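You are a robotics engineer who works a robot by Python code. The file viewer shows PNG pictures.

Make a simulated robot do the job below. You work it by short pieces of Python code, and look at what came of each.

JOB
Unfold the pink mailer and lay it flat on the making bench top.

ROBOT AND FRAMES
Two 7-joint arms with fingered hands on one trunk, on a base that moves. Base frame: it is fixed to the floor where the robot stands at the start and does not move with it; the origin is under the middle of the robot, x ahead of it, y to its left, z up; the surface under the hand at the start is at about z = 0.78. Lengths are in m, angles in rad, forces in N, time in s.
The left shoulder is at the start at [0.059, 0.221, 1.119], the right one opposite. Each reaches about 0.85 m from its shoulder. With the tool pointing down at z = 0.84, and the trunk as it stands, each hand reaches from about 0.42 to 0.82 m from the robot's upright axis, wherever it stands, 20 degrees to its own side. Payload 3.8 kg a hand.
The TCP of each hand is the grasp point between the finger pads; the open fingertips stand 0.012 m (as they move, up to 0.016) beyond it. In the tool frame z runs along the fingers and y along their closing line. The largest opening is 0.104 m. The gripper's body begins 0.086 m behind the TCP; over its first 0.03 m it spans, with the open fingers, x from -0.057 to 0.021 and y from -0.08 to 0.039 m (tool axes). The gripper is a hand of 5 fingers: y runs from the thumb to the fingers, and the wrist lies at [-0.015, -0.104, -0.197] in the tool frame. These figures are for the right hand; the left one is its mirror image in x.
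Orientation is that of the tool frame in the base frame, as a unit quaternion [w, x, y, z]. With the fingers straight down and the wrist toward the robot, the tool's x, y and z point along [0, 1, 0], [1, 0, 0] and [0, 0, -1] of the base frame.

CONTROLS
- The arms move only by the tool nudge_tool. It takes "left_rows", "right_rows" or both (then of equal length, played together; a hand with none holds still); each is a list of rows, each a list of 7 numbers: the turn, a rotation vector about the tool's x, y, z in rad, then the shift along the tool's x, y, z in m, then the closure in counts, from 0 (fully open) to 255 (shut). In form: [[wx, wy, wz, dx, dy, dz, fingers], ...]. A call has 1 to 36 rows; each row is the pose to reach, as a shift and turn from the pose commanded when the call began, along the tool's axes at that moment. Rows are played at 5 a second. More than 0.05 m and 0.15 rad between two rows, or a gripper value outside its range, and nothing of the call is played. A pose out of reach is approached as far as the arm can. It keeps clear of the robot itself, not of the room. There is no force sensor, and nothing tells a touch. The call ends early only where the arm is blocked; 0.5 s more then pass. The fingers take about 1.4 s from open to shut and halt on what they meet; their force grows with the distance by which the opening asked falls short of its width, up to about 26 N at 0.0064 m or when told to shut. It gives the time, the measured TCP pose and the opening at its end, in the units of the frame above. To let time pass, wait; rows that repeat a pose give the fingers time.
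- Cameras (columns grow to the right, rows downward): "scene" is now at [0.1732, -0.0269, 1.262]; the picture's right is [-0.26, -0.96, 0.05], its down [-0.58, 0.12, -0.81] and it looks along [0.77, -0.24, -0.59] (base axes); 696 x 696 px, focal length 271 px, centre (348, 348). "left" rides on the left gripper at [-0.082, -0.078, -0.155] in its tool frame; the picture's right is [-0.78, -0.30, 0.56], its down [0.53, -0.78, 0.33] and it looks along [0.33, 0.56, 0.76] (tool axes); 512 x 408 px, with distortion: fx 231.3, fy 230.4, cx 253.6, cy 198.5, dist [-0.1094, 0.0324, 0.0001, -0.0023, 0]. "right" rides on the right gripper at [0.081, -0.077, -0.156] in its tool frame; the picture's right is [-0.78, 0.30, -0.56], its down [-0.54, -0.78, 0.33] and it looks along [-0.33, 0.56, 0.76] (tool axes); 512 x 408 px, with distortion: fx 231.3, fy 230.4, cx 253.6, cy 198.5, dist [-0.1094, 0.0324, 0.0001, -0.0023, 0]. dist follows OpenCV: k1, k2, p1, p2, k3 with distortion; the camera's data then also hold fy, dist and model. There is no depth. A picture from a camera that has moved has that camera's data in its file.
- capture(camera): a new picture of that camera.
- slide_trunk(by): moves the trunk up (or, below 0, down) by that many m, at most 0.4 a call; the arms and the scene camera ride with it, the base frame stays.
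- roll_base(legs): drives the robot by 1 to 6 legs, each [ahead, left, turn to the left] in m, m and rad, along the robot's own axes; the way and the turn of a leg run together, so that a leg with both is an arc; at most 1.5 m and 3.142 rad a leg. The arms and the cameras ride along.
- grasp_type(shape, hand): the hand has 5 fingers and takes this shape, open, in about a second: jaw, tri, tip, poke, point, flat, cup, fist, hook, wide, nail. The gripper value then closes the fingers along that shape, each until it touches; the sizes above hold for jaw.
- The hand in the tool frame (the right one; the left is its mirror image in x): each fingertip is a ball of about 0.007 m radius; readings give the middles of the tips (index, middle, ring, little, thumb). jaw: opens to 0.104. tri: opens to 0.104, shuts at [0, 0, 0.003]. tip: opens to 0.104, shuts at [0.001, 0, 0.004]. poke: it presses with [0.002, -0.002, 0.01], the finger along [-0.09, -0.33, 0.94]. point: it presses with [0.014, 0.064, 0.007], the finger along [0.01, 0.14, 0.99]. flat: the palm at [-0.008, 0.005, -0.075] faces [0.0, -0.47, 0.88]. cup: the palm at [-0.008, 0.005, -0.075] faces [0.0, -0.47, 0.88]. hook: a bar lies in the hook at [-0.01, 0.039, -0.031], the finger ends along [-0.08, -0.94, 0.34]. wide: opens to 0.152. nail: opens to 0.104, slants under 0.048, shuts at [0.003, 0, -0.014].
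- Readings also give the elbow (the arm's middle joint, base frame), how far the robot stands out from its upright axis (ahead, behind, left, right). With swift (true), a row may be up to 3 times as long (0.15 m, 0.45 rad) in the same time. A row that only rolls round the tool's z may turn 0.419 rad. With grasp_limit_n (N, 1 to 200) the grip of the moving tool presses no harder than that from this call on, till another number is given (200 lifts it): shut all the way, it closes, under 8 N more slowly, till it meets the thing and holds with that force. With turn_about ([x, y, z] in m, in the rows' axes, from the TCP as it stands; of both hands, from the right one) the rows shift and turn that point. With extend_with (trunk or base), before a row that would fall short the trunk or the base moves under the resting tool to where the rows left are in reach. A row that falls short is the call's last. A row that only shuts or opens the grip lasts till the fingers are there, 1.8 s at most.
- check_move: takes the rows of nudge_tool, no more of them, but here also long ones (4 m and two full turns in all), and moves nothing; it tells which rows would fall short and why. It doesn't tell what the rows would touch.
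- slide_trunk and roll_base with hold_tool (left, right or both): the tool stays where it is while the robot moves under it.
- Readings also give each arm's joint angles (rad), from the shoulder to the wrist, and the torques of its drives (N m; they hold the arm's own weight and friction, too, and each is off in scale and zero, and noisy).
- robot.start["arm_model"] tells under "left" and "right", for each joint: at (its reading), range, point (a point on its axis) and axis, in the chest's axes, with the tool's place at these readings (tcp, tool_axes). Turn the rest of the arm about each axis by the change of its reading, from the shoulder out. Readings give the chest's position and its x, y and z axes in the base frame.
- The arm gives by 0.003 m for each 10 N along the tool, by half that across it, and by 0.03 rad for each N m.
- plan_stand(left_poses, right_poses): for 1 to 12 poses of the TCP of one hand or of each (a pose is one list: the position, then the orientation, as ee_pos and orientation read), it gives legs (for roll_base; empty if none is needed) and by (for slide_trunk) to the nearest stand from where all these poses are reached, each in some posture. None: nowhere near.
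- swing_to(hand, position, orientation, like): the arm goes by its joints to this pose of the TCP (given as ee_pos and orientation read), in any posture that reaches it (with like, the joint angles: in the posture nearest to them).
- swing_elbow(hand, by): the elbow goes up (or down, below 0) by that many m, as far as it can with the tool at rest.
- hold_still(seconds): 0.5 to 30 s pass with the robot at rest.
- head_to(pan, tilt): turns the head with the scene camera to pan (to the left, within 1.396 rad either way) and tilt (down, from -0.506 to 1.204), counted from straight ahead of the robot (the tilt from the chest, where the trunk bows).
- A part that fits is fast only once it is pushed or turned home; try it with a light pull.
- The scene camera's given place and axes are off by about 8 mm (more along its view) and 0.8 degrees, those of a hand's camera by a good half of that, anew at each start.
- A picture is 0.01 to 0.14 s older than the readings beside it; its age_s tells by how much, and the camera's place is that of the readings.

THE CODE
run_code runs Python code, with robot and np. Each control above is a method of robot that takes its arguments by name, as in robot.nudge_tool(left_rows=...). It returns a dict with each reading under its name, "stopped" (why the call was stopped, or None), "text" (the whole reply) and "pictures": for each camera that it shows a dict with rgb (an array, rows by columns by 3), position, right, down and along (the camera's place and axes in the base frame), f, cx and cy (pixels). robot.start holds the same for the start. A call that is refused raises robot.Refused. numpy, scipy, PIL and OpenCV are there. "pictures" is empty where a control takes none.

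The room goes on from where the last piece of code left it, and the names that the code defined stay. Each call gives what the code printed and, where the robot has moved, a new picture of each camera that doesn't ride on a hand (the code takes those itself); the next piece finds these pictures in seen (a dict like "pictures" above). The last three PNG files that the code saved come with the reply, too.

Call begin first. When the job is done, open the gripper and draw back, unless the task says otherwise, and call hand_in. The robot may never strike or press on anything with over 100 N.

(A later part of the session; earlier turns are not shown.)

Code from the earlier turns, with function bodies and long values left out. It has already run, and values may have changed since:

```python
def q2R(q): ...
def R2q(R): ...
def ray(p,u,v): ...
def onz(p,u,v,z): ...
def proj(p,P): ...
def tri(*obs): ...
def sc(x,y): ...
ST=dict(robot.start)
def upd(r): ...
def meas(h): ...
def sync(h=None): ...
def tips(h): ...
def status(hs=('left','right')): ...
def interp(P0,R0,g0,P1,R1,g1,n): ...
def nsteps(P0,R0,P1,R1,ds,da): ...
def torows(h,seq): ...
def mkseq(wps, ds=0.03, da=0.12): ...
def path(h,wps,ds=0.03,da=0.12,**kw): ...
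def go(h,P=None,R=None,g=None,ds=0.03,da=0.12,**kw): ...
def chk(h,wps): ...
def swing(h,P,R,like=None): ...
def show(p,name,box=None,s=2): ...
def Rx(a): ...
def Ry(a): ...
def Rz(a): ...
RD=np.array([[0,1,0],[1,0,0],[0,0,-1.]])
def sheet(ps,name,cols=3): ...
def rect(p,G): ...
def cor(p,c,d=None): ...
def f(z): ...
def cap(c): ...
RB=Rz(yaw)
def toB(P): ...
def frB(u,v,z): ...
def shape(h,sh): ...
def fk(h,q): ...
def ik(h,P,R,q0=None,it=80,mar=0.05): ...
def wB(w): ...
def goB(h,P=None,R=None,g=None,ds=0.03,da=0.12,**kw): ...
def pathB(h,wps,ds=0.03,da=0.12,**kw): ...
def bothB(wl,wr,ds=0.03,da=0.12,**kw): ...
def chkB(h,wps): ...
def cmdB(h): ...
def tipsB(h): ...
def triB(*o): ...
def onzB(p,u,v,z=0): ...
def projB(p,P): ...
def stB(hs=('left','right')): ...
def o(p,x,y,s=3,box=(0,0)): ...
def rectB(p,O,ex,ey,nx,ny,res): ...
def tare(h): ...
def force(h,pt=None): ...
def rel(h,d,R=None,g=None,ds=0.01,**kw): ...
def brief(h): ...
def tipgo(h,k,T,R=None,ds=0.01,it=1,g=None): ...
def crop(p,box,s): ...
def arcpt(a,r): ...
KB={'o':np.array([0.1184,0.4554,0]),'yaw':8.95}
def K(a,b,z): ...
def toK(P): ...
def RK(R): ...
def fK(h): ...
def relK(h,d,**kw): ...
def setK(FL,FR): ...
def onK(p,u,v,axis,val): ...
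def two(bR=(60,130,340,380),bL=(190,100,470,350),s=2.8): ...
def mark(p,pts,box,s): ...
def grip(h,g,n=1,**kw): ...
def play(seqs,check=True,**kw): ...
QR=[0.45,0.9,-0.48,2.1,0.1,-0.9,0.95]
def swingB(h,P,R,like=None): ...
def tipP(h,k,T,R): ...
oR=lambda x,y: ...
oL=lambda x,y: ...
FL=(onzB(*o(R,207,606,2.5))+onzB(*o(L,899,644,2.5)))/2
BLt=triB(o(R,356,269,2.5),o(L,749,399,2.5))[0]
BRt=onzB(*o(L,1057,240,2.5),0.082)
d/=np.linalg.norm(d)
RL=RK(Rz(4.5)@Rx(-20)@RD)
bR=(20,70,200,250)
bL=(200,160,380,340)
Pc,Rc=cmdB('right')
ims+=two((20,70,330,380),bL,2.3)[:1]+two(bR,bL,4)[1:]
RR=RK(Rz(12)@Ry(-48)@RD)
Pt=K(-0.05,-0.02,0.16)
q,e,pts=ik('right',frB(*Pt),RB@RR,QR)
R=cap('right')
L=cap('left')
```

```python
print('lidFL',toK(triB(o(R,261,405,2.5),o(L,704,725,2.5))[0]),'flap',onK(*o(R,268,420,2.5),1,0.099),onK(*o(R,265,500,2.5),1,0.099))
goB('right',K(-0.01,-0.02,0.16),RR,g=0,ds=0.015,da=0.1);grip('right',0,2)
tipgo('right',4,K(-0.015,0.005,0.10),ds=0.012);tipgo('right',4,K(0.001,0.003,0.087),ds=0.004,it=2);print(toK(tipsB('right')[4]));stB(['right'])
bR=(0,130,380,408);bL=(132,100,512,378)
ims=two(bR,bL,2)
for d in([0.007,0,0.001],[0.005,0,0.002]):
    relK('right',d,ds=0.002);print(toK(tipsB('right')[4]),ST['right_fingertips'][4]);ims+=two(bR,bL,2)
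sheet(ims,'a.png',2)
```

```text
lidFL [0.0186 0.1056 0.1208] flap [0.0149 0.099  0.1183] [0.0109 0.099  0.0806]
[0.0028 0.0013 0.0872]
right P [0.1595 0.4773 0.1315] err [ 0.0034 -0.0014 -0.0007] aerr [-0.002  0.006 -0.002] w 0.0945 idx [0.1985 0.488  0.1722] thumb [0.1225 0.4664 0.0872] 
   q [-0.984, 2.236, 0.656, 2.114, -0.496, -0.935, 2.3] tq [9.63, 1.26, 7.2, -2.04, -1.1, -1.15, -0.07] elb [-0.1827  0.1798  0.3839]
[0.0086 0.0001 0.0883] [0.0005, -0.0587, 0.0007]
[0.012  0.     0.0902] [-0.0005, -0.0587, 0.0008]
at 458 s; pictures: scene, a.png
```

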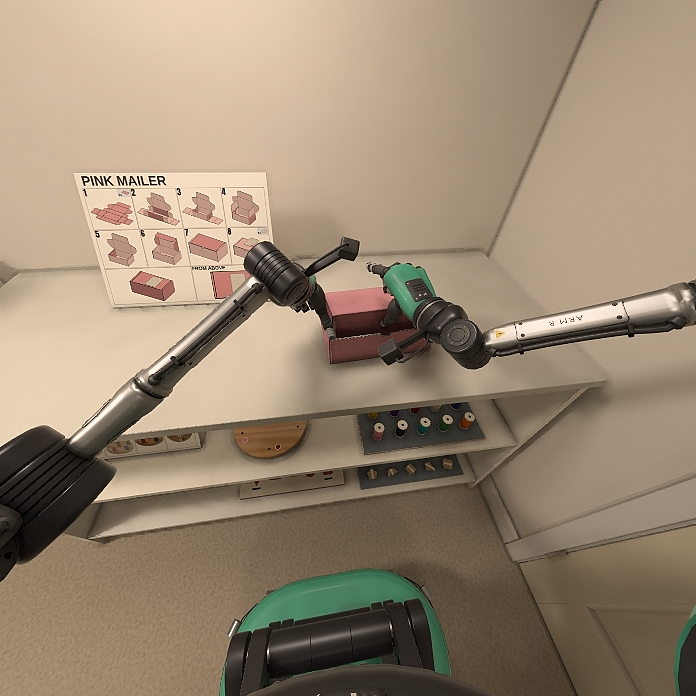

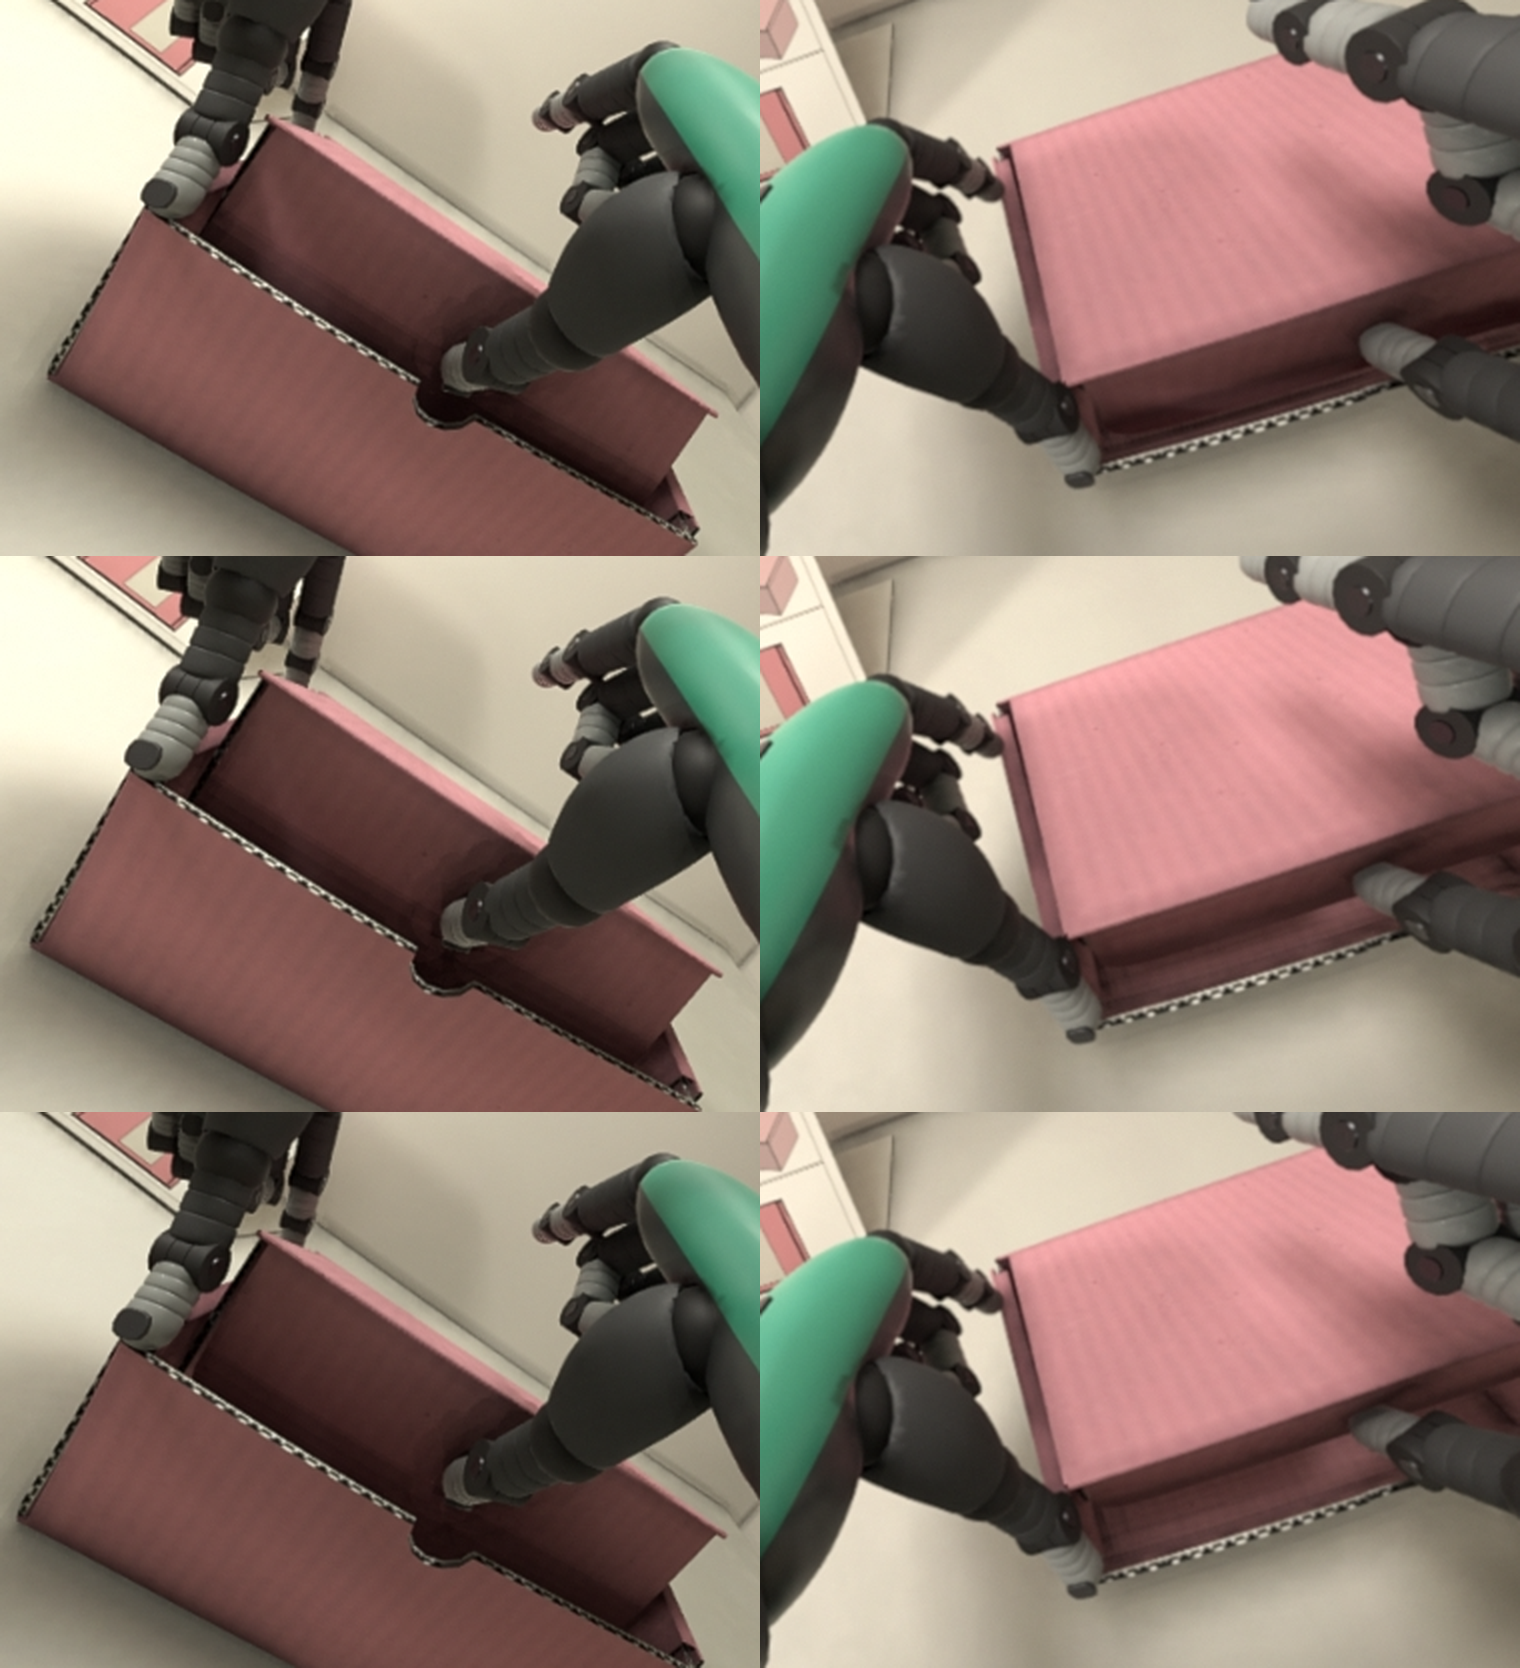

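```python
c0=toK(cmdB('right')[0]);t0=np.array([0.012,0,0.090]);Hc=np.array([0.146,0,0.081]);r0=np.linalg.norm(t0-Hc);a0=np.degrees(np.arctan2(t0[2]-Hc[2],Hc[0]-t0[0]))
def arcK(a,r): return K(*(c0-t0+Hc+r*np.array([-np.cos(np.radians(a)),0,np.sin(np.radians(a))])))
ims=[]
for A in([7,10,13],[16,19,22],[25,28,31]):
    pathB('right',[(arcK(a,r0-0.0002*(a-a0)),) for a in A],ds=0.004);print(toK(tipsB('right')[4]));ims+=two((0,100,380,408),(132,50,512,358),1.9)
sheet(ims,'a.png',2)
```

```text
[ 0.0189 -0.0008  0.1121]
[0.027  0.001  0.1303]
[0.0403 0.0014 0.1508]
at 466 s; pictures: scene, a.png
```

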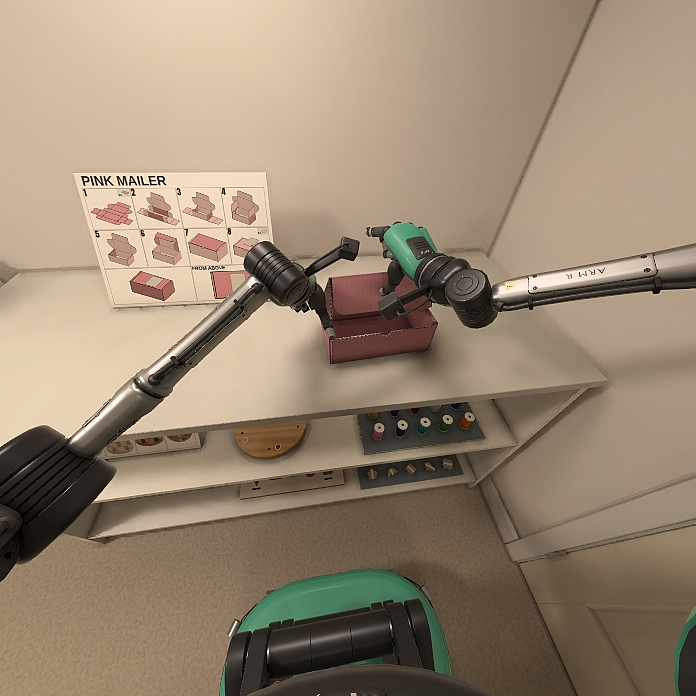

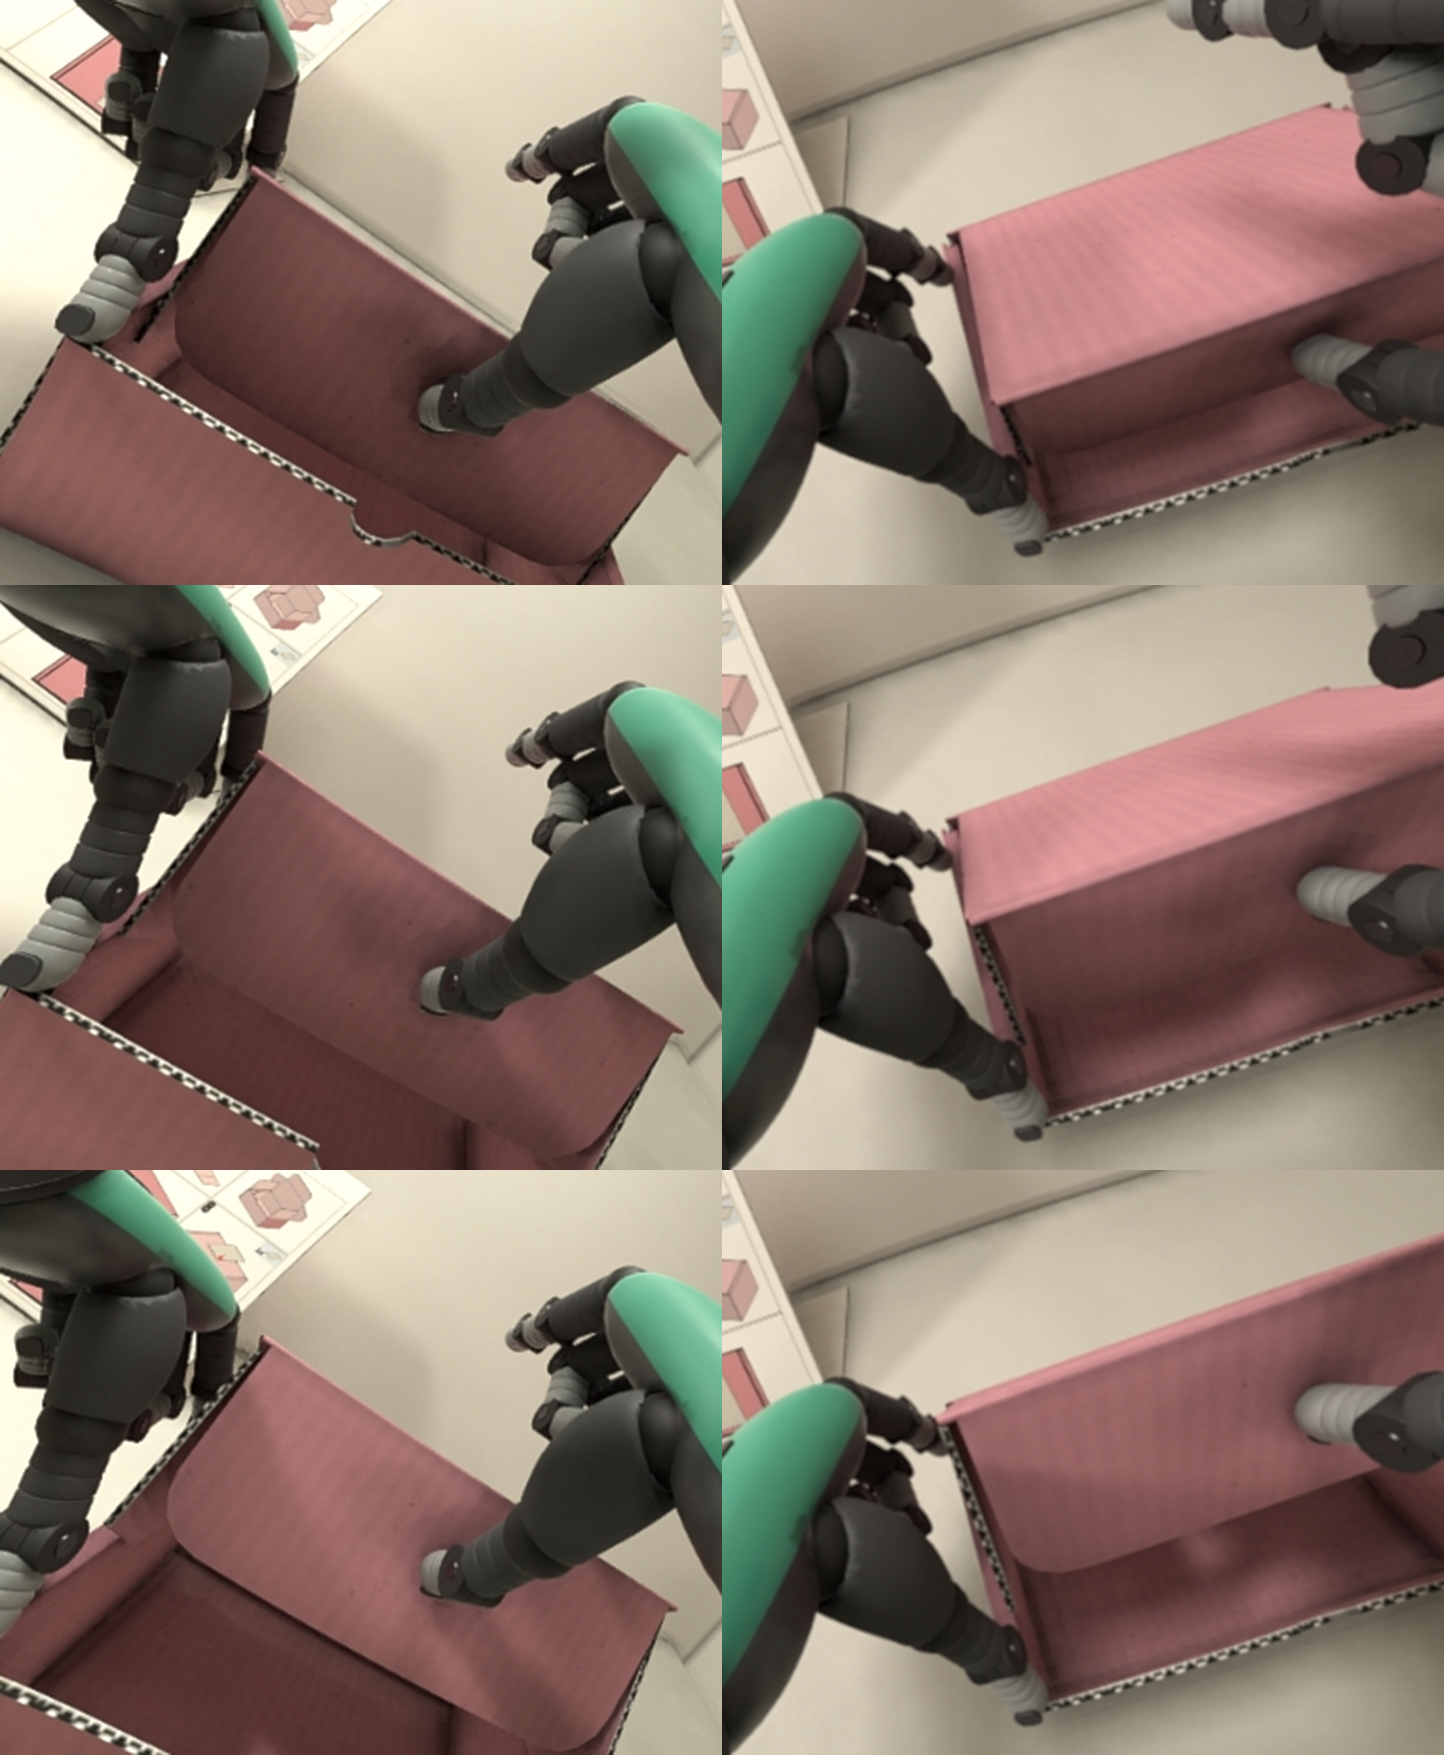

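```python
relK('right',[-0.015,0,0.012],ds=0.004);relK('right',[-0.03,-0.10,0.01],ds=0.015)
relK('left',[0,0,0.022],ds=0.005);goB('left',[0.10,0.68,0.16],Rz(-5)@Rx(-20)@Ry(-10)@RD)
stB();R=cap('right');L=cap('left');show(R,'r.png',s=2.5);show(L,'l.png',s=2.5)
```

```text
left P [0.0998 0.6794 0.161 ] err [-0.0002 -0.0006  0.001 ] aerr [-0.001  0.     0.   ] w 0.0923 idx [0.1581 0.6769 0.1692] thumb [0.041  0.6806 0.1501] 
   q [0.906, 0.661, -0.663, 2.159, 0.62, -1.393, 1.033] tq [9.78, 1.37, 8.07, 1.59, -0.43, 0.66, 0.01] elb [-0.1917  1.0043  0.159 ]
right P [0.1596 0.3748 0.2123] err [ 0.0059 -0.0035 -0.0022] aerr [0.003 0.004 0.002] w 0.102 idx [0.1985 0.3855 0.2531] thumb [0.1214 0.3645 0.1669] 
   q [-0.552, 1.801, 0.492, 2.162, -0.421, -0.485, 2.08] tq [7.48, 6.89, 7.57, -0.61, -0.47, -0.68, -0.16] elb [-0.2959  0.1153  0.3666]
at 475 s; pictures: scene, r.png, l.png
```

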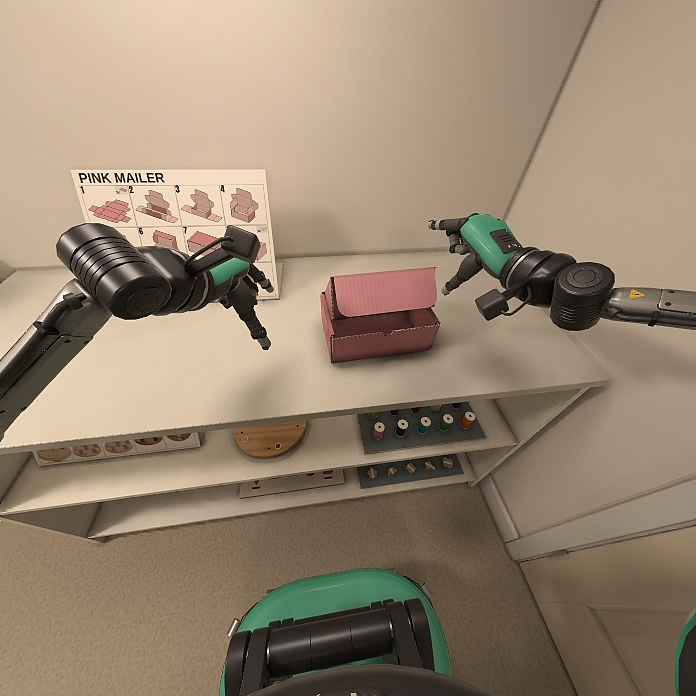

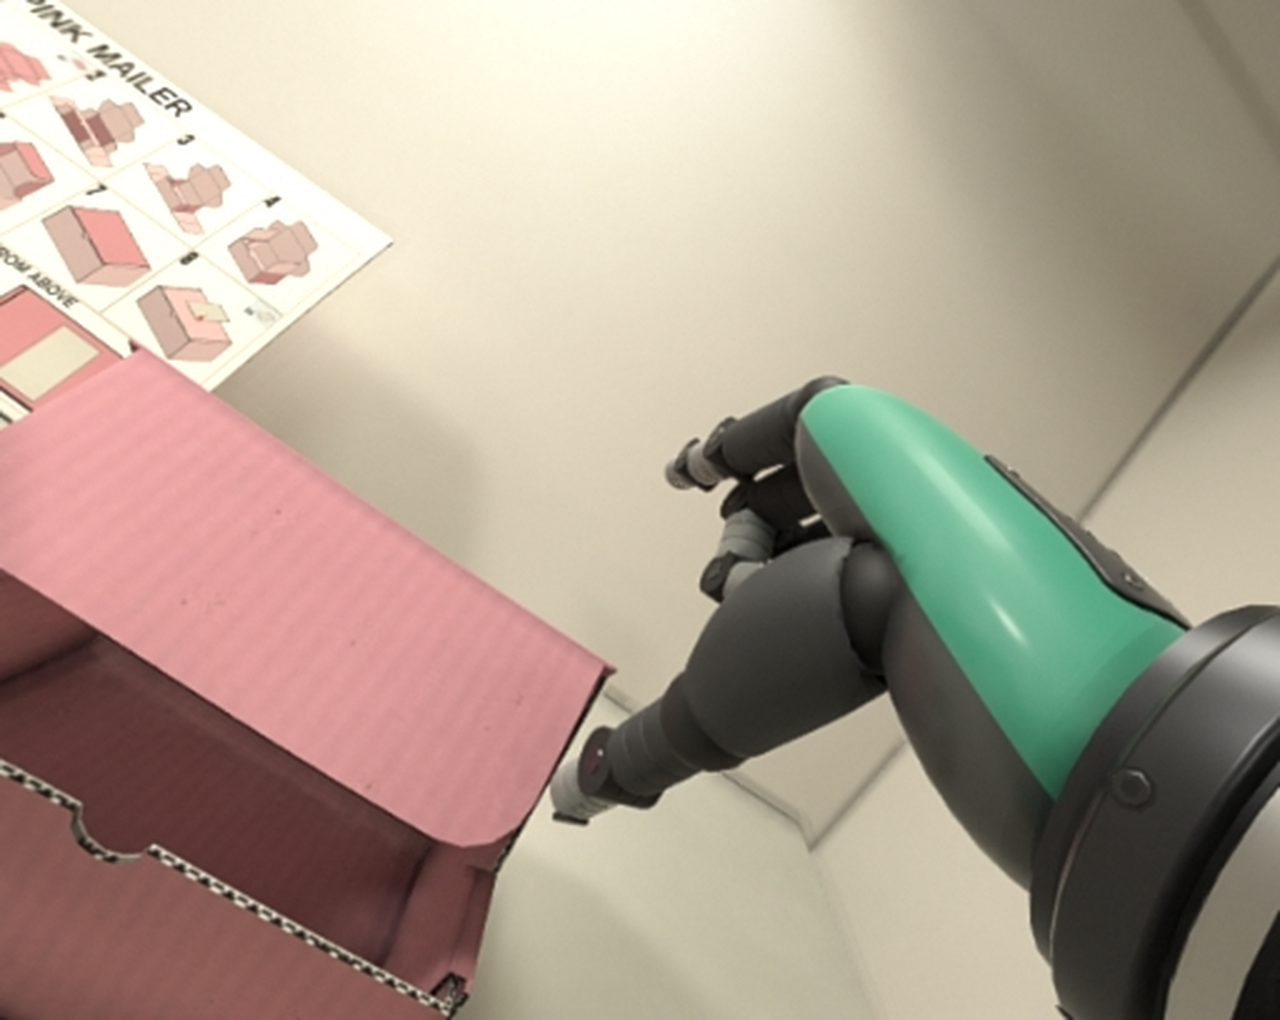

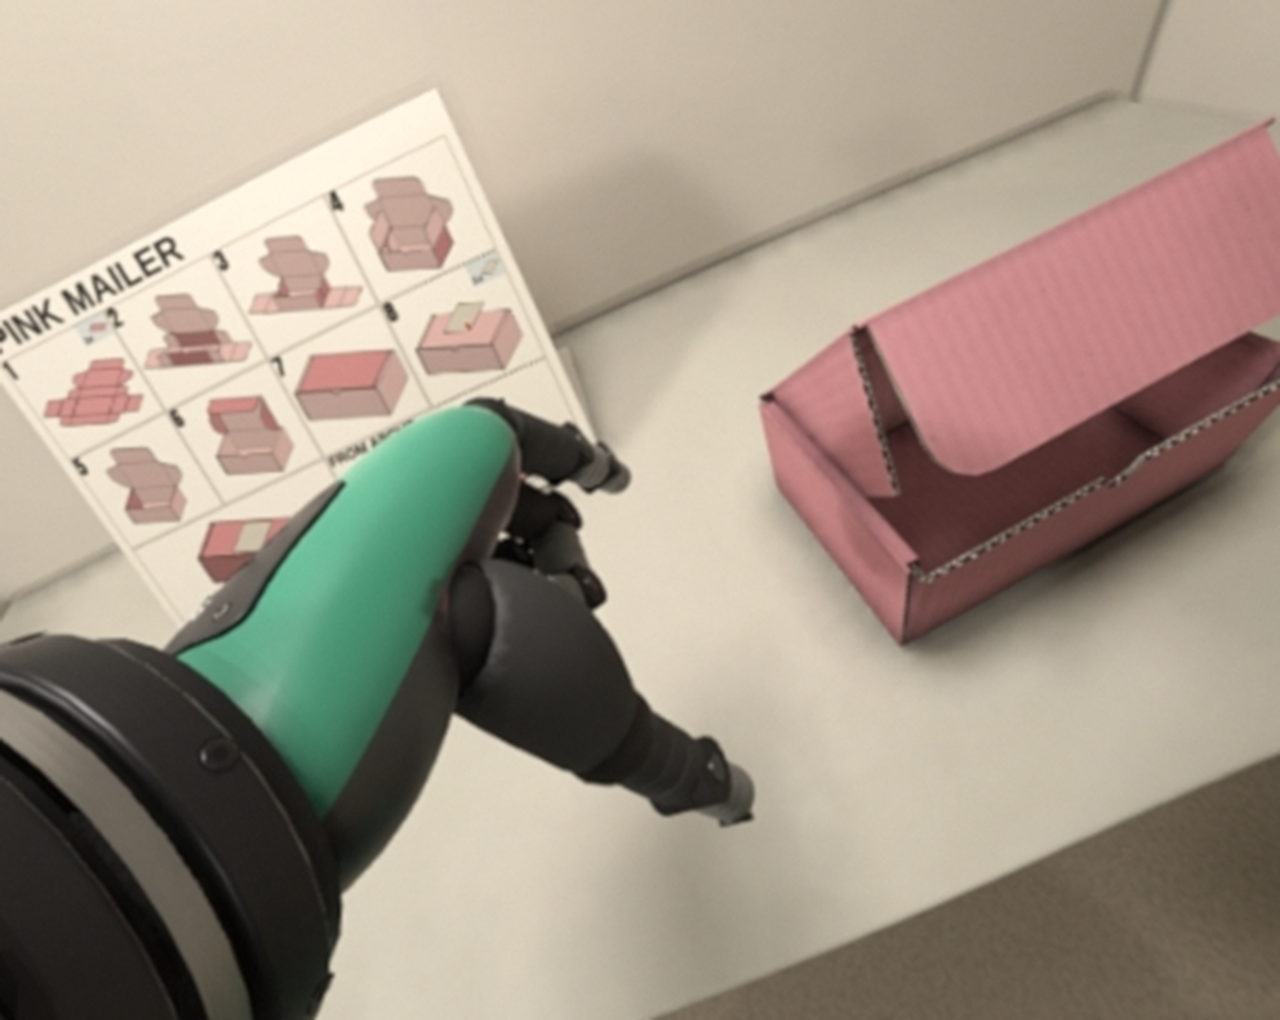

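```python
print(toK(onzB(*o(L,902,645,2.5))),toK(onzB(*o(L,779,486,2.5))))
print('lidFL',toK(triB(o(R,130,341,2.5),o(L,857,326,2.5))[0]),'lidFR',toK(triB(o(R,615,669,2.5),o(L,1274,119,2.5))[0]),'hinge',onK(*o(L,775,393,2.5),1,0.106))
print('flap side',[onK(*o(L,x,y,2.5),1,0.099) for x,y in((871,329),(922,437))],[onK(*o(R,x,y,2.5),1,-0.095) for x,y in((603,672),(530,810))])
print('flap end',onK(*o(L,975,475,2.5),1,0.078),onK(*o(R,432,838,2.5),1,-0.074))
print('dust',[onK(*o(L,x,y,2.5),1,0.106) for x,y in((852,335),(896,494),(868,497))])
```

```text
[0.0022 0.1111 0.    ] [0.1423 0.1092 0.    ]
lidFL [0.0563 0.0986 0.1778] lidFR [ 0.0535 -0.1072  0.1788] hinge [0.1285 0.106  0.0964]
flap side [array([0.0468, 0.099 , 0.1812]), array([0.0159, 0.099 , 0.1477])] [array([ 0.0191, -0.095 ,  0.1901]), array([-0.0079, -0.095 ,  0.1566])]
flap end [0.0067 0.078  0.1192] [-0.0285 -0.074   0.1521]
dust [array([0.0489, 0.106 , 0.1809]), array([0.021 , 0.106 , 0.1126]), array([0.0413, 0.106 , 0.0895])]
at 475 s; pictures: none, as the robot has not moved
```

```python
KB['o']=K(0.0015,-0.005,0)
goB('right',[0.10,0.33,0.22]);shape('right','point')
RR=RK(Ry(-62)@RD);Pt=tipP('right',0,K(0.0,-0.07,0.2),RR)
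q,e,pts=ik('right',frB(*Pt),RB@RR,QR);print(Pt,q,e,toB(pts[3]))
for T,Rr in[(K(0.035,-0.03,0.108),RR),(K(0.15,-0.03,0.2),RK(Ry(11)@RD))]:
    q2,e,pts=ik('right',frB(*tipP('right',0,T,Rr)),RB@Rr,QR);print(q2,e,toB(pts[3]))
stB(['right'])
```

```text
point 0.0001 [[0.0127, 0.0616, 0.002], [-0.0103, -0.0084, -0.0515], [-0.0247, -0.01, -0.0591], [-0.0384, -0.0112, -0.0616], [0.0194, 0.0334, -0.0276]]
[0.0968 0.3754 0.1465] [-0.1697  0.7031 -0.0461  2.2999 -0.8712 -0.4049  1.4421] 1.765163010428621e-05 [-0.4226  0.2099  0.1066]
[-0.0756  0.2401 -0.1065  1.9891 -1.6656 -0.1227  1.8524] 0.00017958764837928436 [-0.4171  0.3313  0.0442]
[ 1.4548  0.477  -0.7226  1.2921  0.842  -1.7124  0.3971] 4.573704098311046e-06 [-0.1087  0.2795  0.2671]
right P [0.106  0.3277 0.2181] err [ 0.006  -0.0023 -0.0019] aerr [0.002 0.002 0.001] w 0.0001 idx [0.1436 0.3516 0.2625] thumb [0.1025 0.3468 0.2614] 
   q [-0.618, 1.312, 0.703, 2.292, 0.218, -0.281, 1.152] tq [4.49, 6.65, 6.79, 1.91, -0.33, 0.42, -0.11] elb [-0.3969  0.1119  0.2714]
at 481 s; pictures: scene
```

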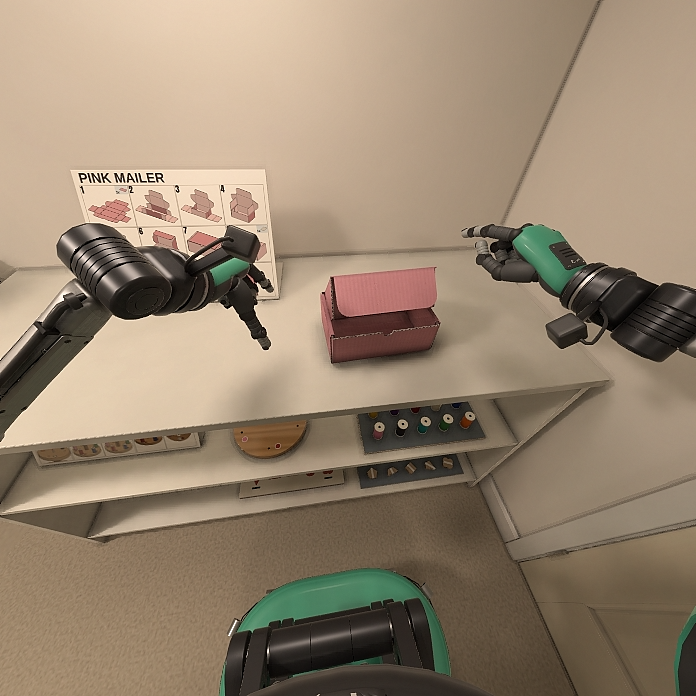

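```python
sync()
RL=RK(Rz(3.5)@Rx(-25)@RD)
tipgo('left',4,K(0.008,0.125,0.125),RL,ds=0.02);tipgo('left',4,K(0.008,0.109,0.097),RL,ds=0.006,it=2);print(toK(tipsB('left'))[[0,4]].ravel());tare('left')
relK('left',[0,0.001,-0.017],ds=0.003);print(toK(tipsB('left'))[[0,4]].ravel(),fK('left'))
RR=RK(Ry(-55)@RD)
tipgo('right',0,K(-0.03,-0.04,0.14),RR,ds=0.02);tipgo('right',0,K(0.0,-0.04,0.118),ds=0.01);tipgo('right',0,K(0.032,-0.04,0.108),ds=0.006);stB(['right'])
sheet([cap('right'),cap('left')],'a.png',2);show(cap('left'),'l.png',s=2)
```

```text
[0.1271 0.1135 0.0957 0.0086 0.1071 0.0954]
[0.1281 0.115  0.0886 0.0075 0.1045 0.0873] [  2.   -1.4 -13.6]
right P [0.1192 0.4057 0.0594] err [-0.0024  0.0003  0.0029] aerr [-0.001 -0.008 -0.001] w 0.0958 idx [0.1533 0.4222 0.1104] thumb [0.1134 0.4237 0.0993] 
   q [-0.077, 0.45, -0.155, 2.093, -0.805, -0.295, 1.164] tq [4.16, 2.5, 2.2, 8.43, -0.41, 0.4, -0.15] elb [-0.4145  0.2759  0.0605]
at 497 s; pictures: scene, a.png, l.png
```

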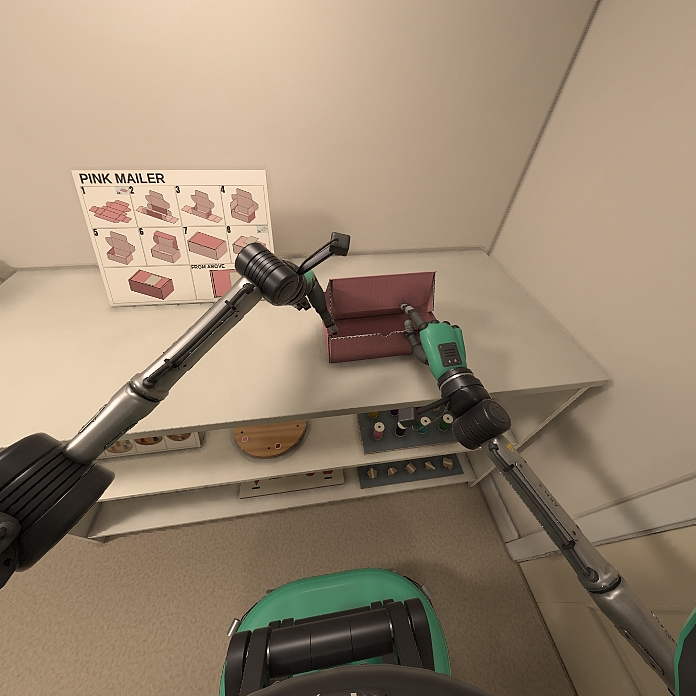

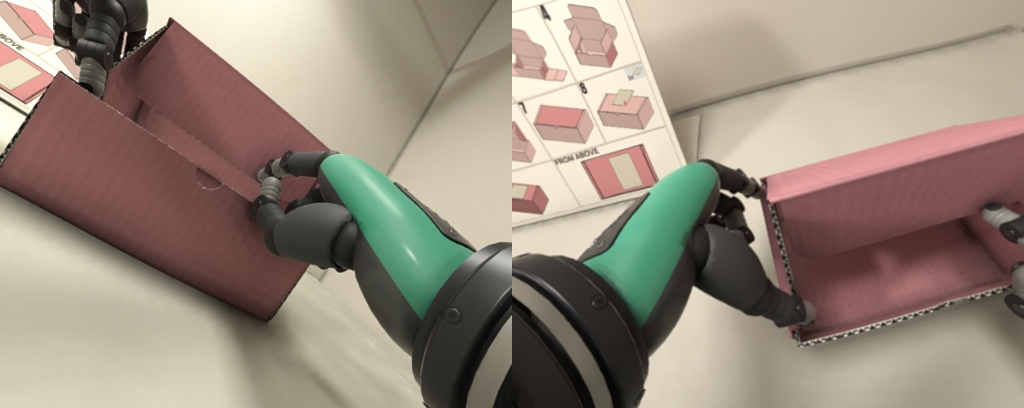

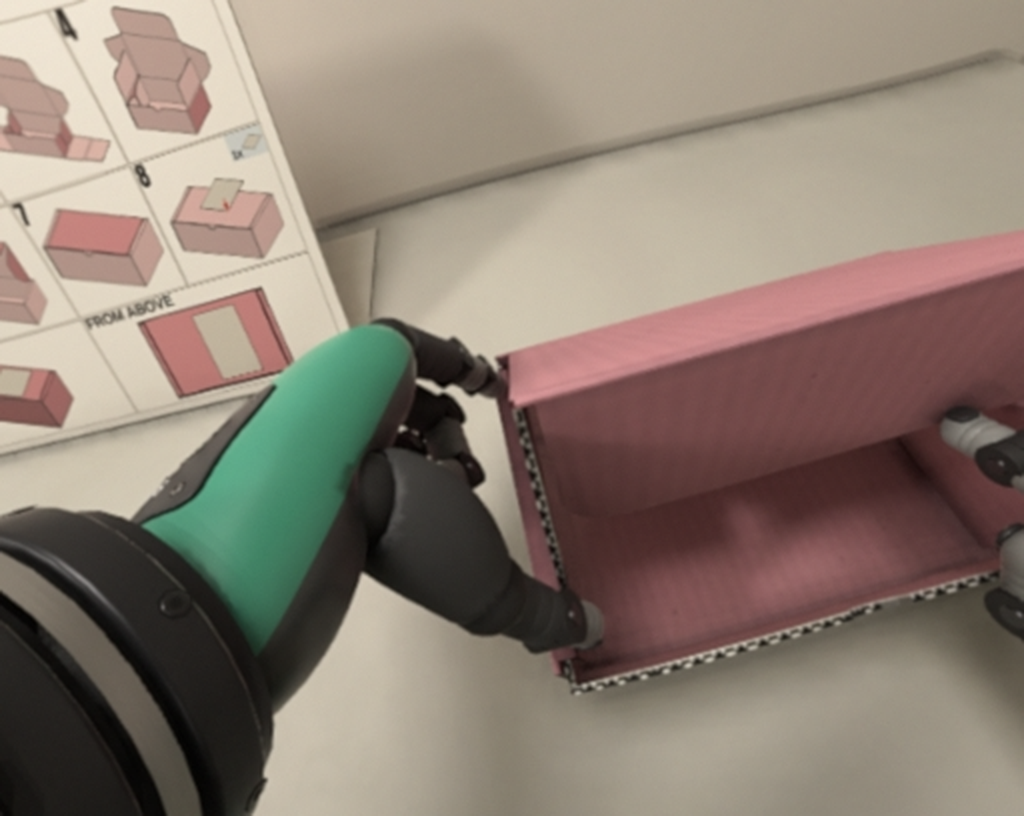

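```python
R=cap('right');L=cap('left')
print('pushed: edge',onK(*o(L,600,517,2),1,0.078),'crease',onK(*o(L,512,404,2),1,0.103))
relK('right',[-0.045,0,0.004],ds=0.008);upd(robot.hold_still(seconds=1))
R=cap('right');L=cap('left');show(R,'r.png',s=2.5);show(L,'l.png',s=2.5)
```

```text
pushed: edge [ 0.089   0.078  -0.0376] crease [-0.1056  0.103   0.3996]
at 502 s; pictures: scene, r.png, l.png
```

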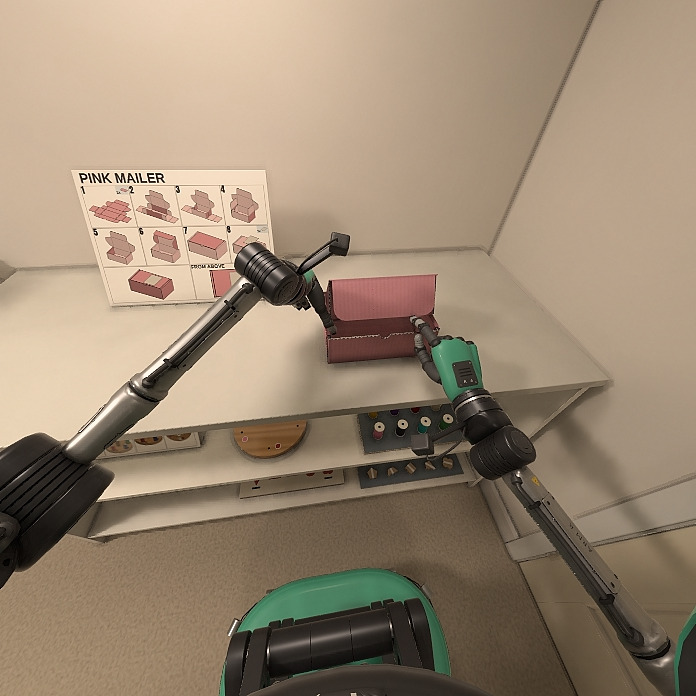

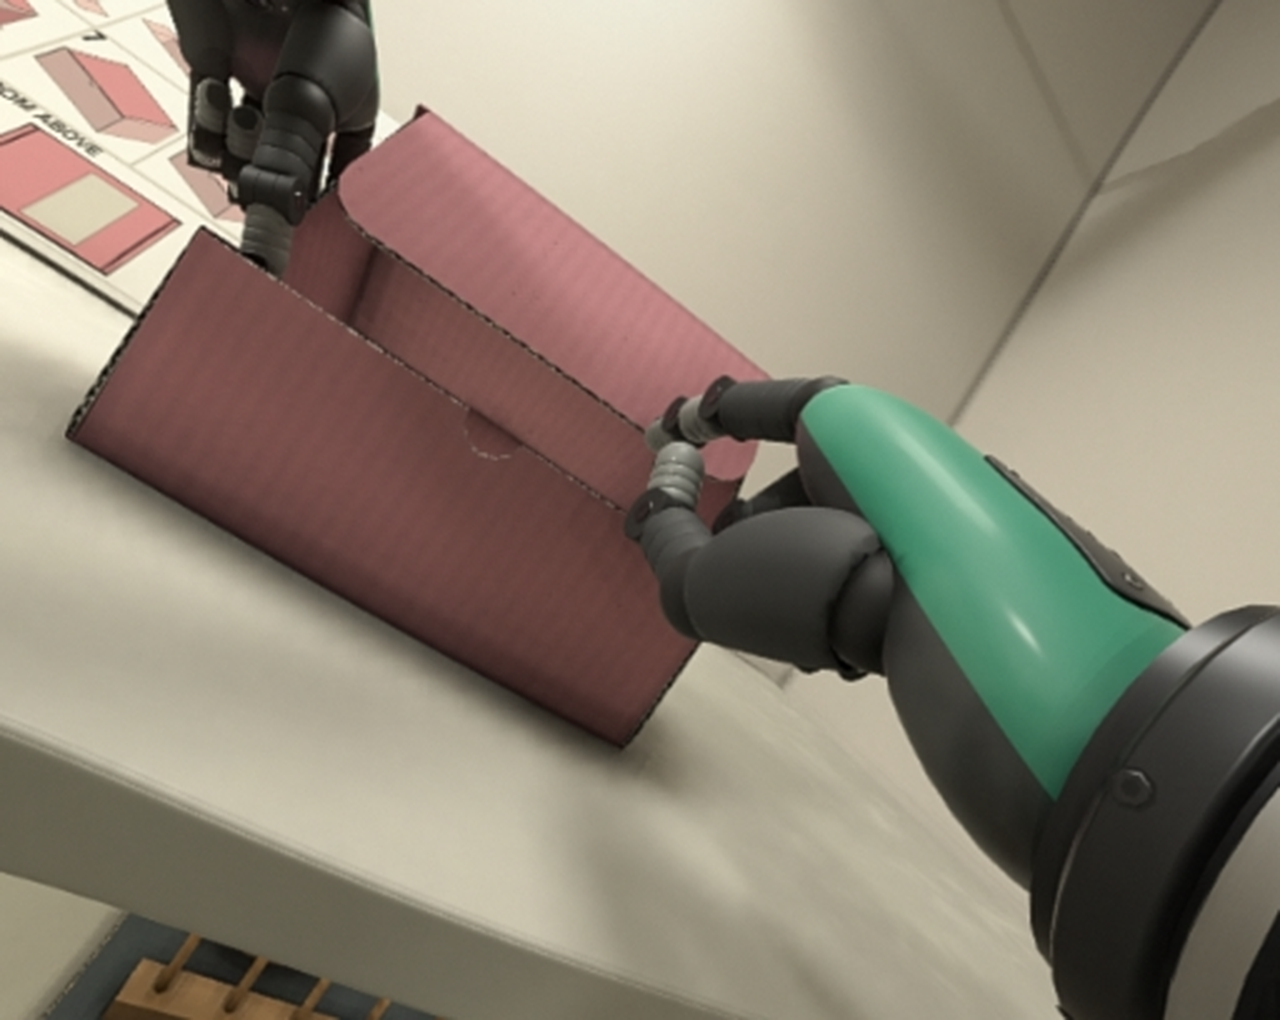

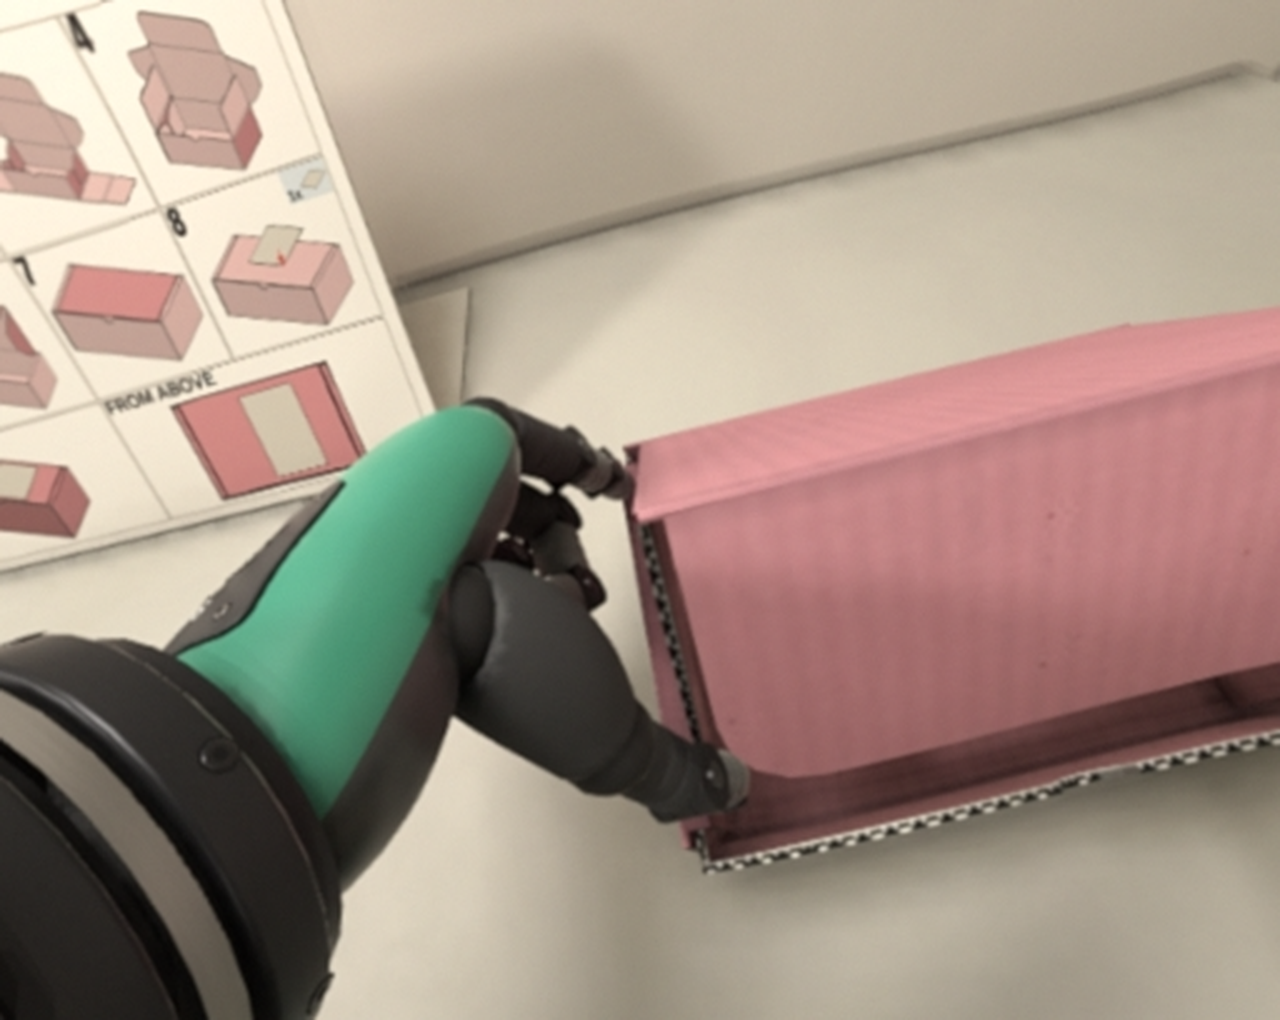

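```python
def lineK(axis,*obs):
    ks=[i for i in range(3) if i!=axis];A=[];B=[]
    for p,u,v in obs:
        oo,d=ray(p,u,v);oo=toK(toB(oo))[ks];d=(d@RB@Rz(KB['yaw']))[ks];n=np.array([-d[1],d[0]]);n/=np.linalg.norm(n);A.append(n);B.append(n@oo)
    return np.linalg.lstsq(np.array(A),np.array(B),rcond=None)[0]
print('edge',lineK(1,o(R,500,328,2.5),o(L,1000,728,2.5)),'crease',lineK(1,o(R,570,218,2.5),o(L,900,450,2.5)),toK(triB(o(R,419,104,2.5),o(L,637,516,2.5))[0]))
print('wall',lineK(1,o(R,400,360,2.5),o(L,950,808,2.5)));print(toK(tipsB('right'))[[0,4]],toK(tipsB('left'))[[0,4]])
```

```text
edge [0.0014 0.1141] crease [0.0438 0.1777] [0.0484 0.1079 0.1768]
wall [-0.0106  0.0839]
[[-0.0161 -0.0398  0.1139]
 [-0.0562 -0.036   0.1023]] [[0.1249 0.1156 0.0861]
 [0.0131 0.1087 0.0851]]
at 502 s; pictures: none, as the robot has not moved
```

```python
def tipsK(h,k,lst,**kw):
    return pathB(h,[(tipP(h,k,K(*T),RK(Rr)),RK(Rr)) for T,Rr in lst],**kw)
R55=Ry(-55)@RD
tipsK('right',0,[((-0.014,-0.04,0.096),R55),((0.012,-0.04,0.094),R55),((0.022,-0.04,0.106),R55),((0.030,-0.04,0.12),Ry(-52)@RD)],ds=0.004)
ims=[cap('right'),cap('left')]
Hc=np.array([0.146,-0.04,0.081])
def arcT(a,r): return Hc+r*np.array([-np.cos(np.radians(a)),0,np.sin(np.radians(a))])
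tipsK('right',0,[(arcT(a,0.122),Ry(-52+(a-19))@RD) for a in(25,32,39,46)],ds=0.008,da=0.06)
ims+=[cap('right'),cap('left')];sheet(ims,'a.png',2)
```

```text
at 512 s; pictures: scene, a.png
```

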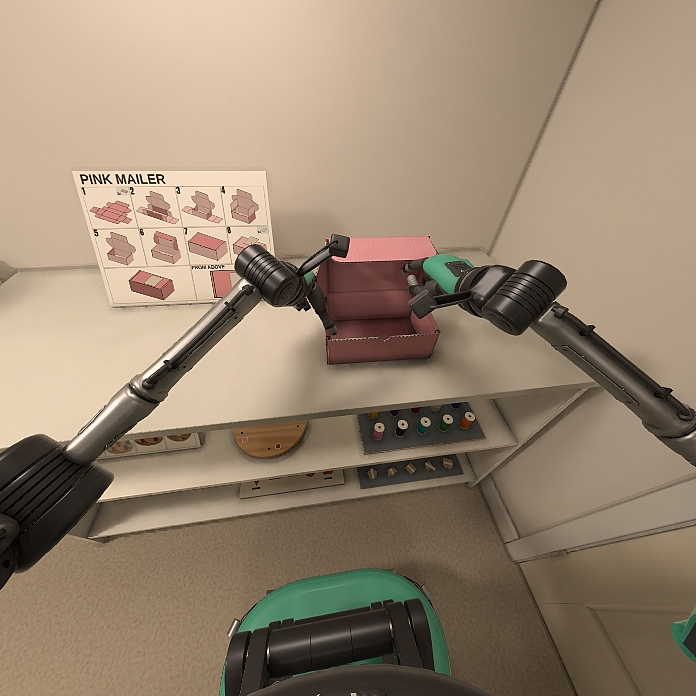

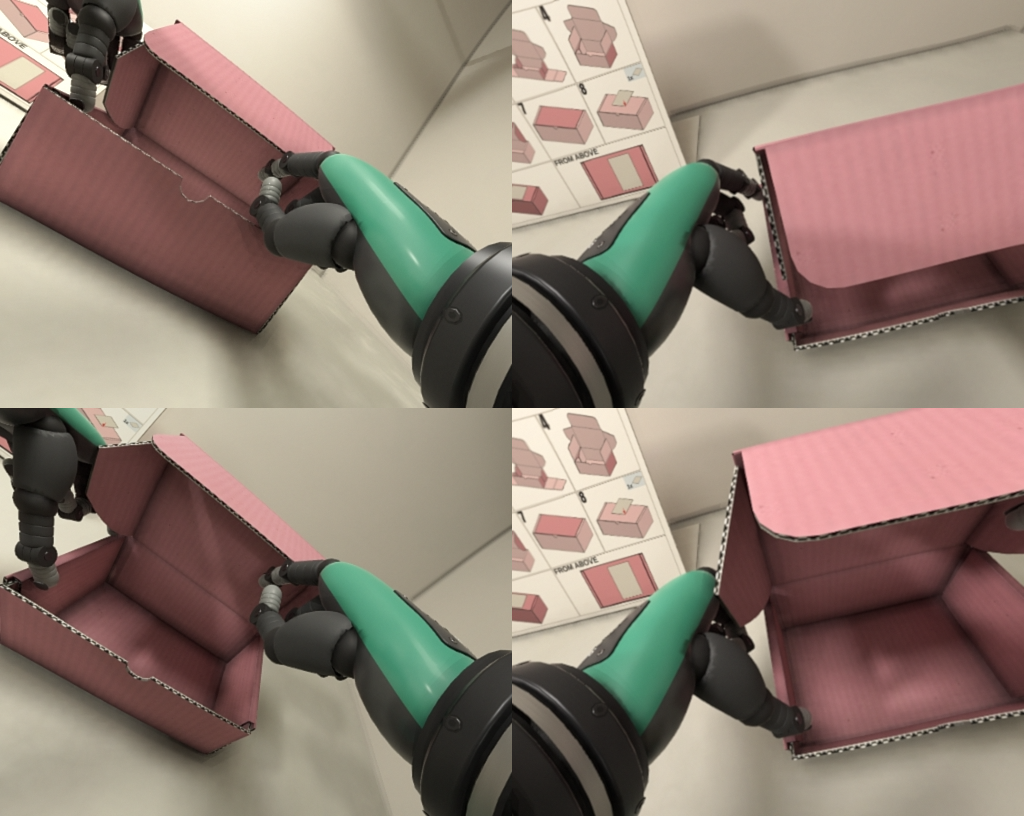

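```python
tipsK('right',0,[(arcT(a,0.122),Ry(-52+(a-19)*0.9)@RD) for a in(53,60,67,74,81,88)],ds=0.008,da=0.06)
R1=cap('right');L1=cap('left');S1=cap('scene')
tipsK('right',0,[(arcT(a,0.125),Ry(-52+(a-19)*0.9)@RD) for a in(78,68,58,48)],ds=0.01,da=0.08);upd(robot.hold_still(seconds=1))
R=cap('right');L=cap('left');S=cap('scene');sheet([R1,L1,R,L],'a.png',2);sheet([crop(S1,(280,170,500,390),3.5),crop(S,(280,170,500,390),3.5)],'b.png',2)
```

```text
at 523 s; pictures: scene, a.png, b.png
```

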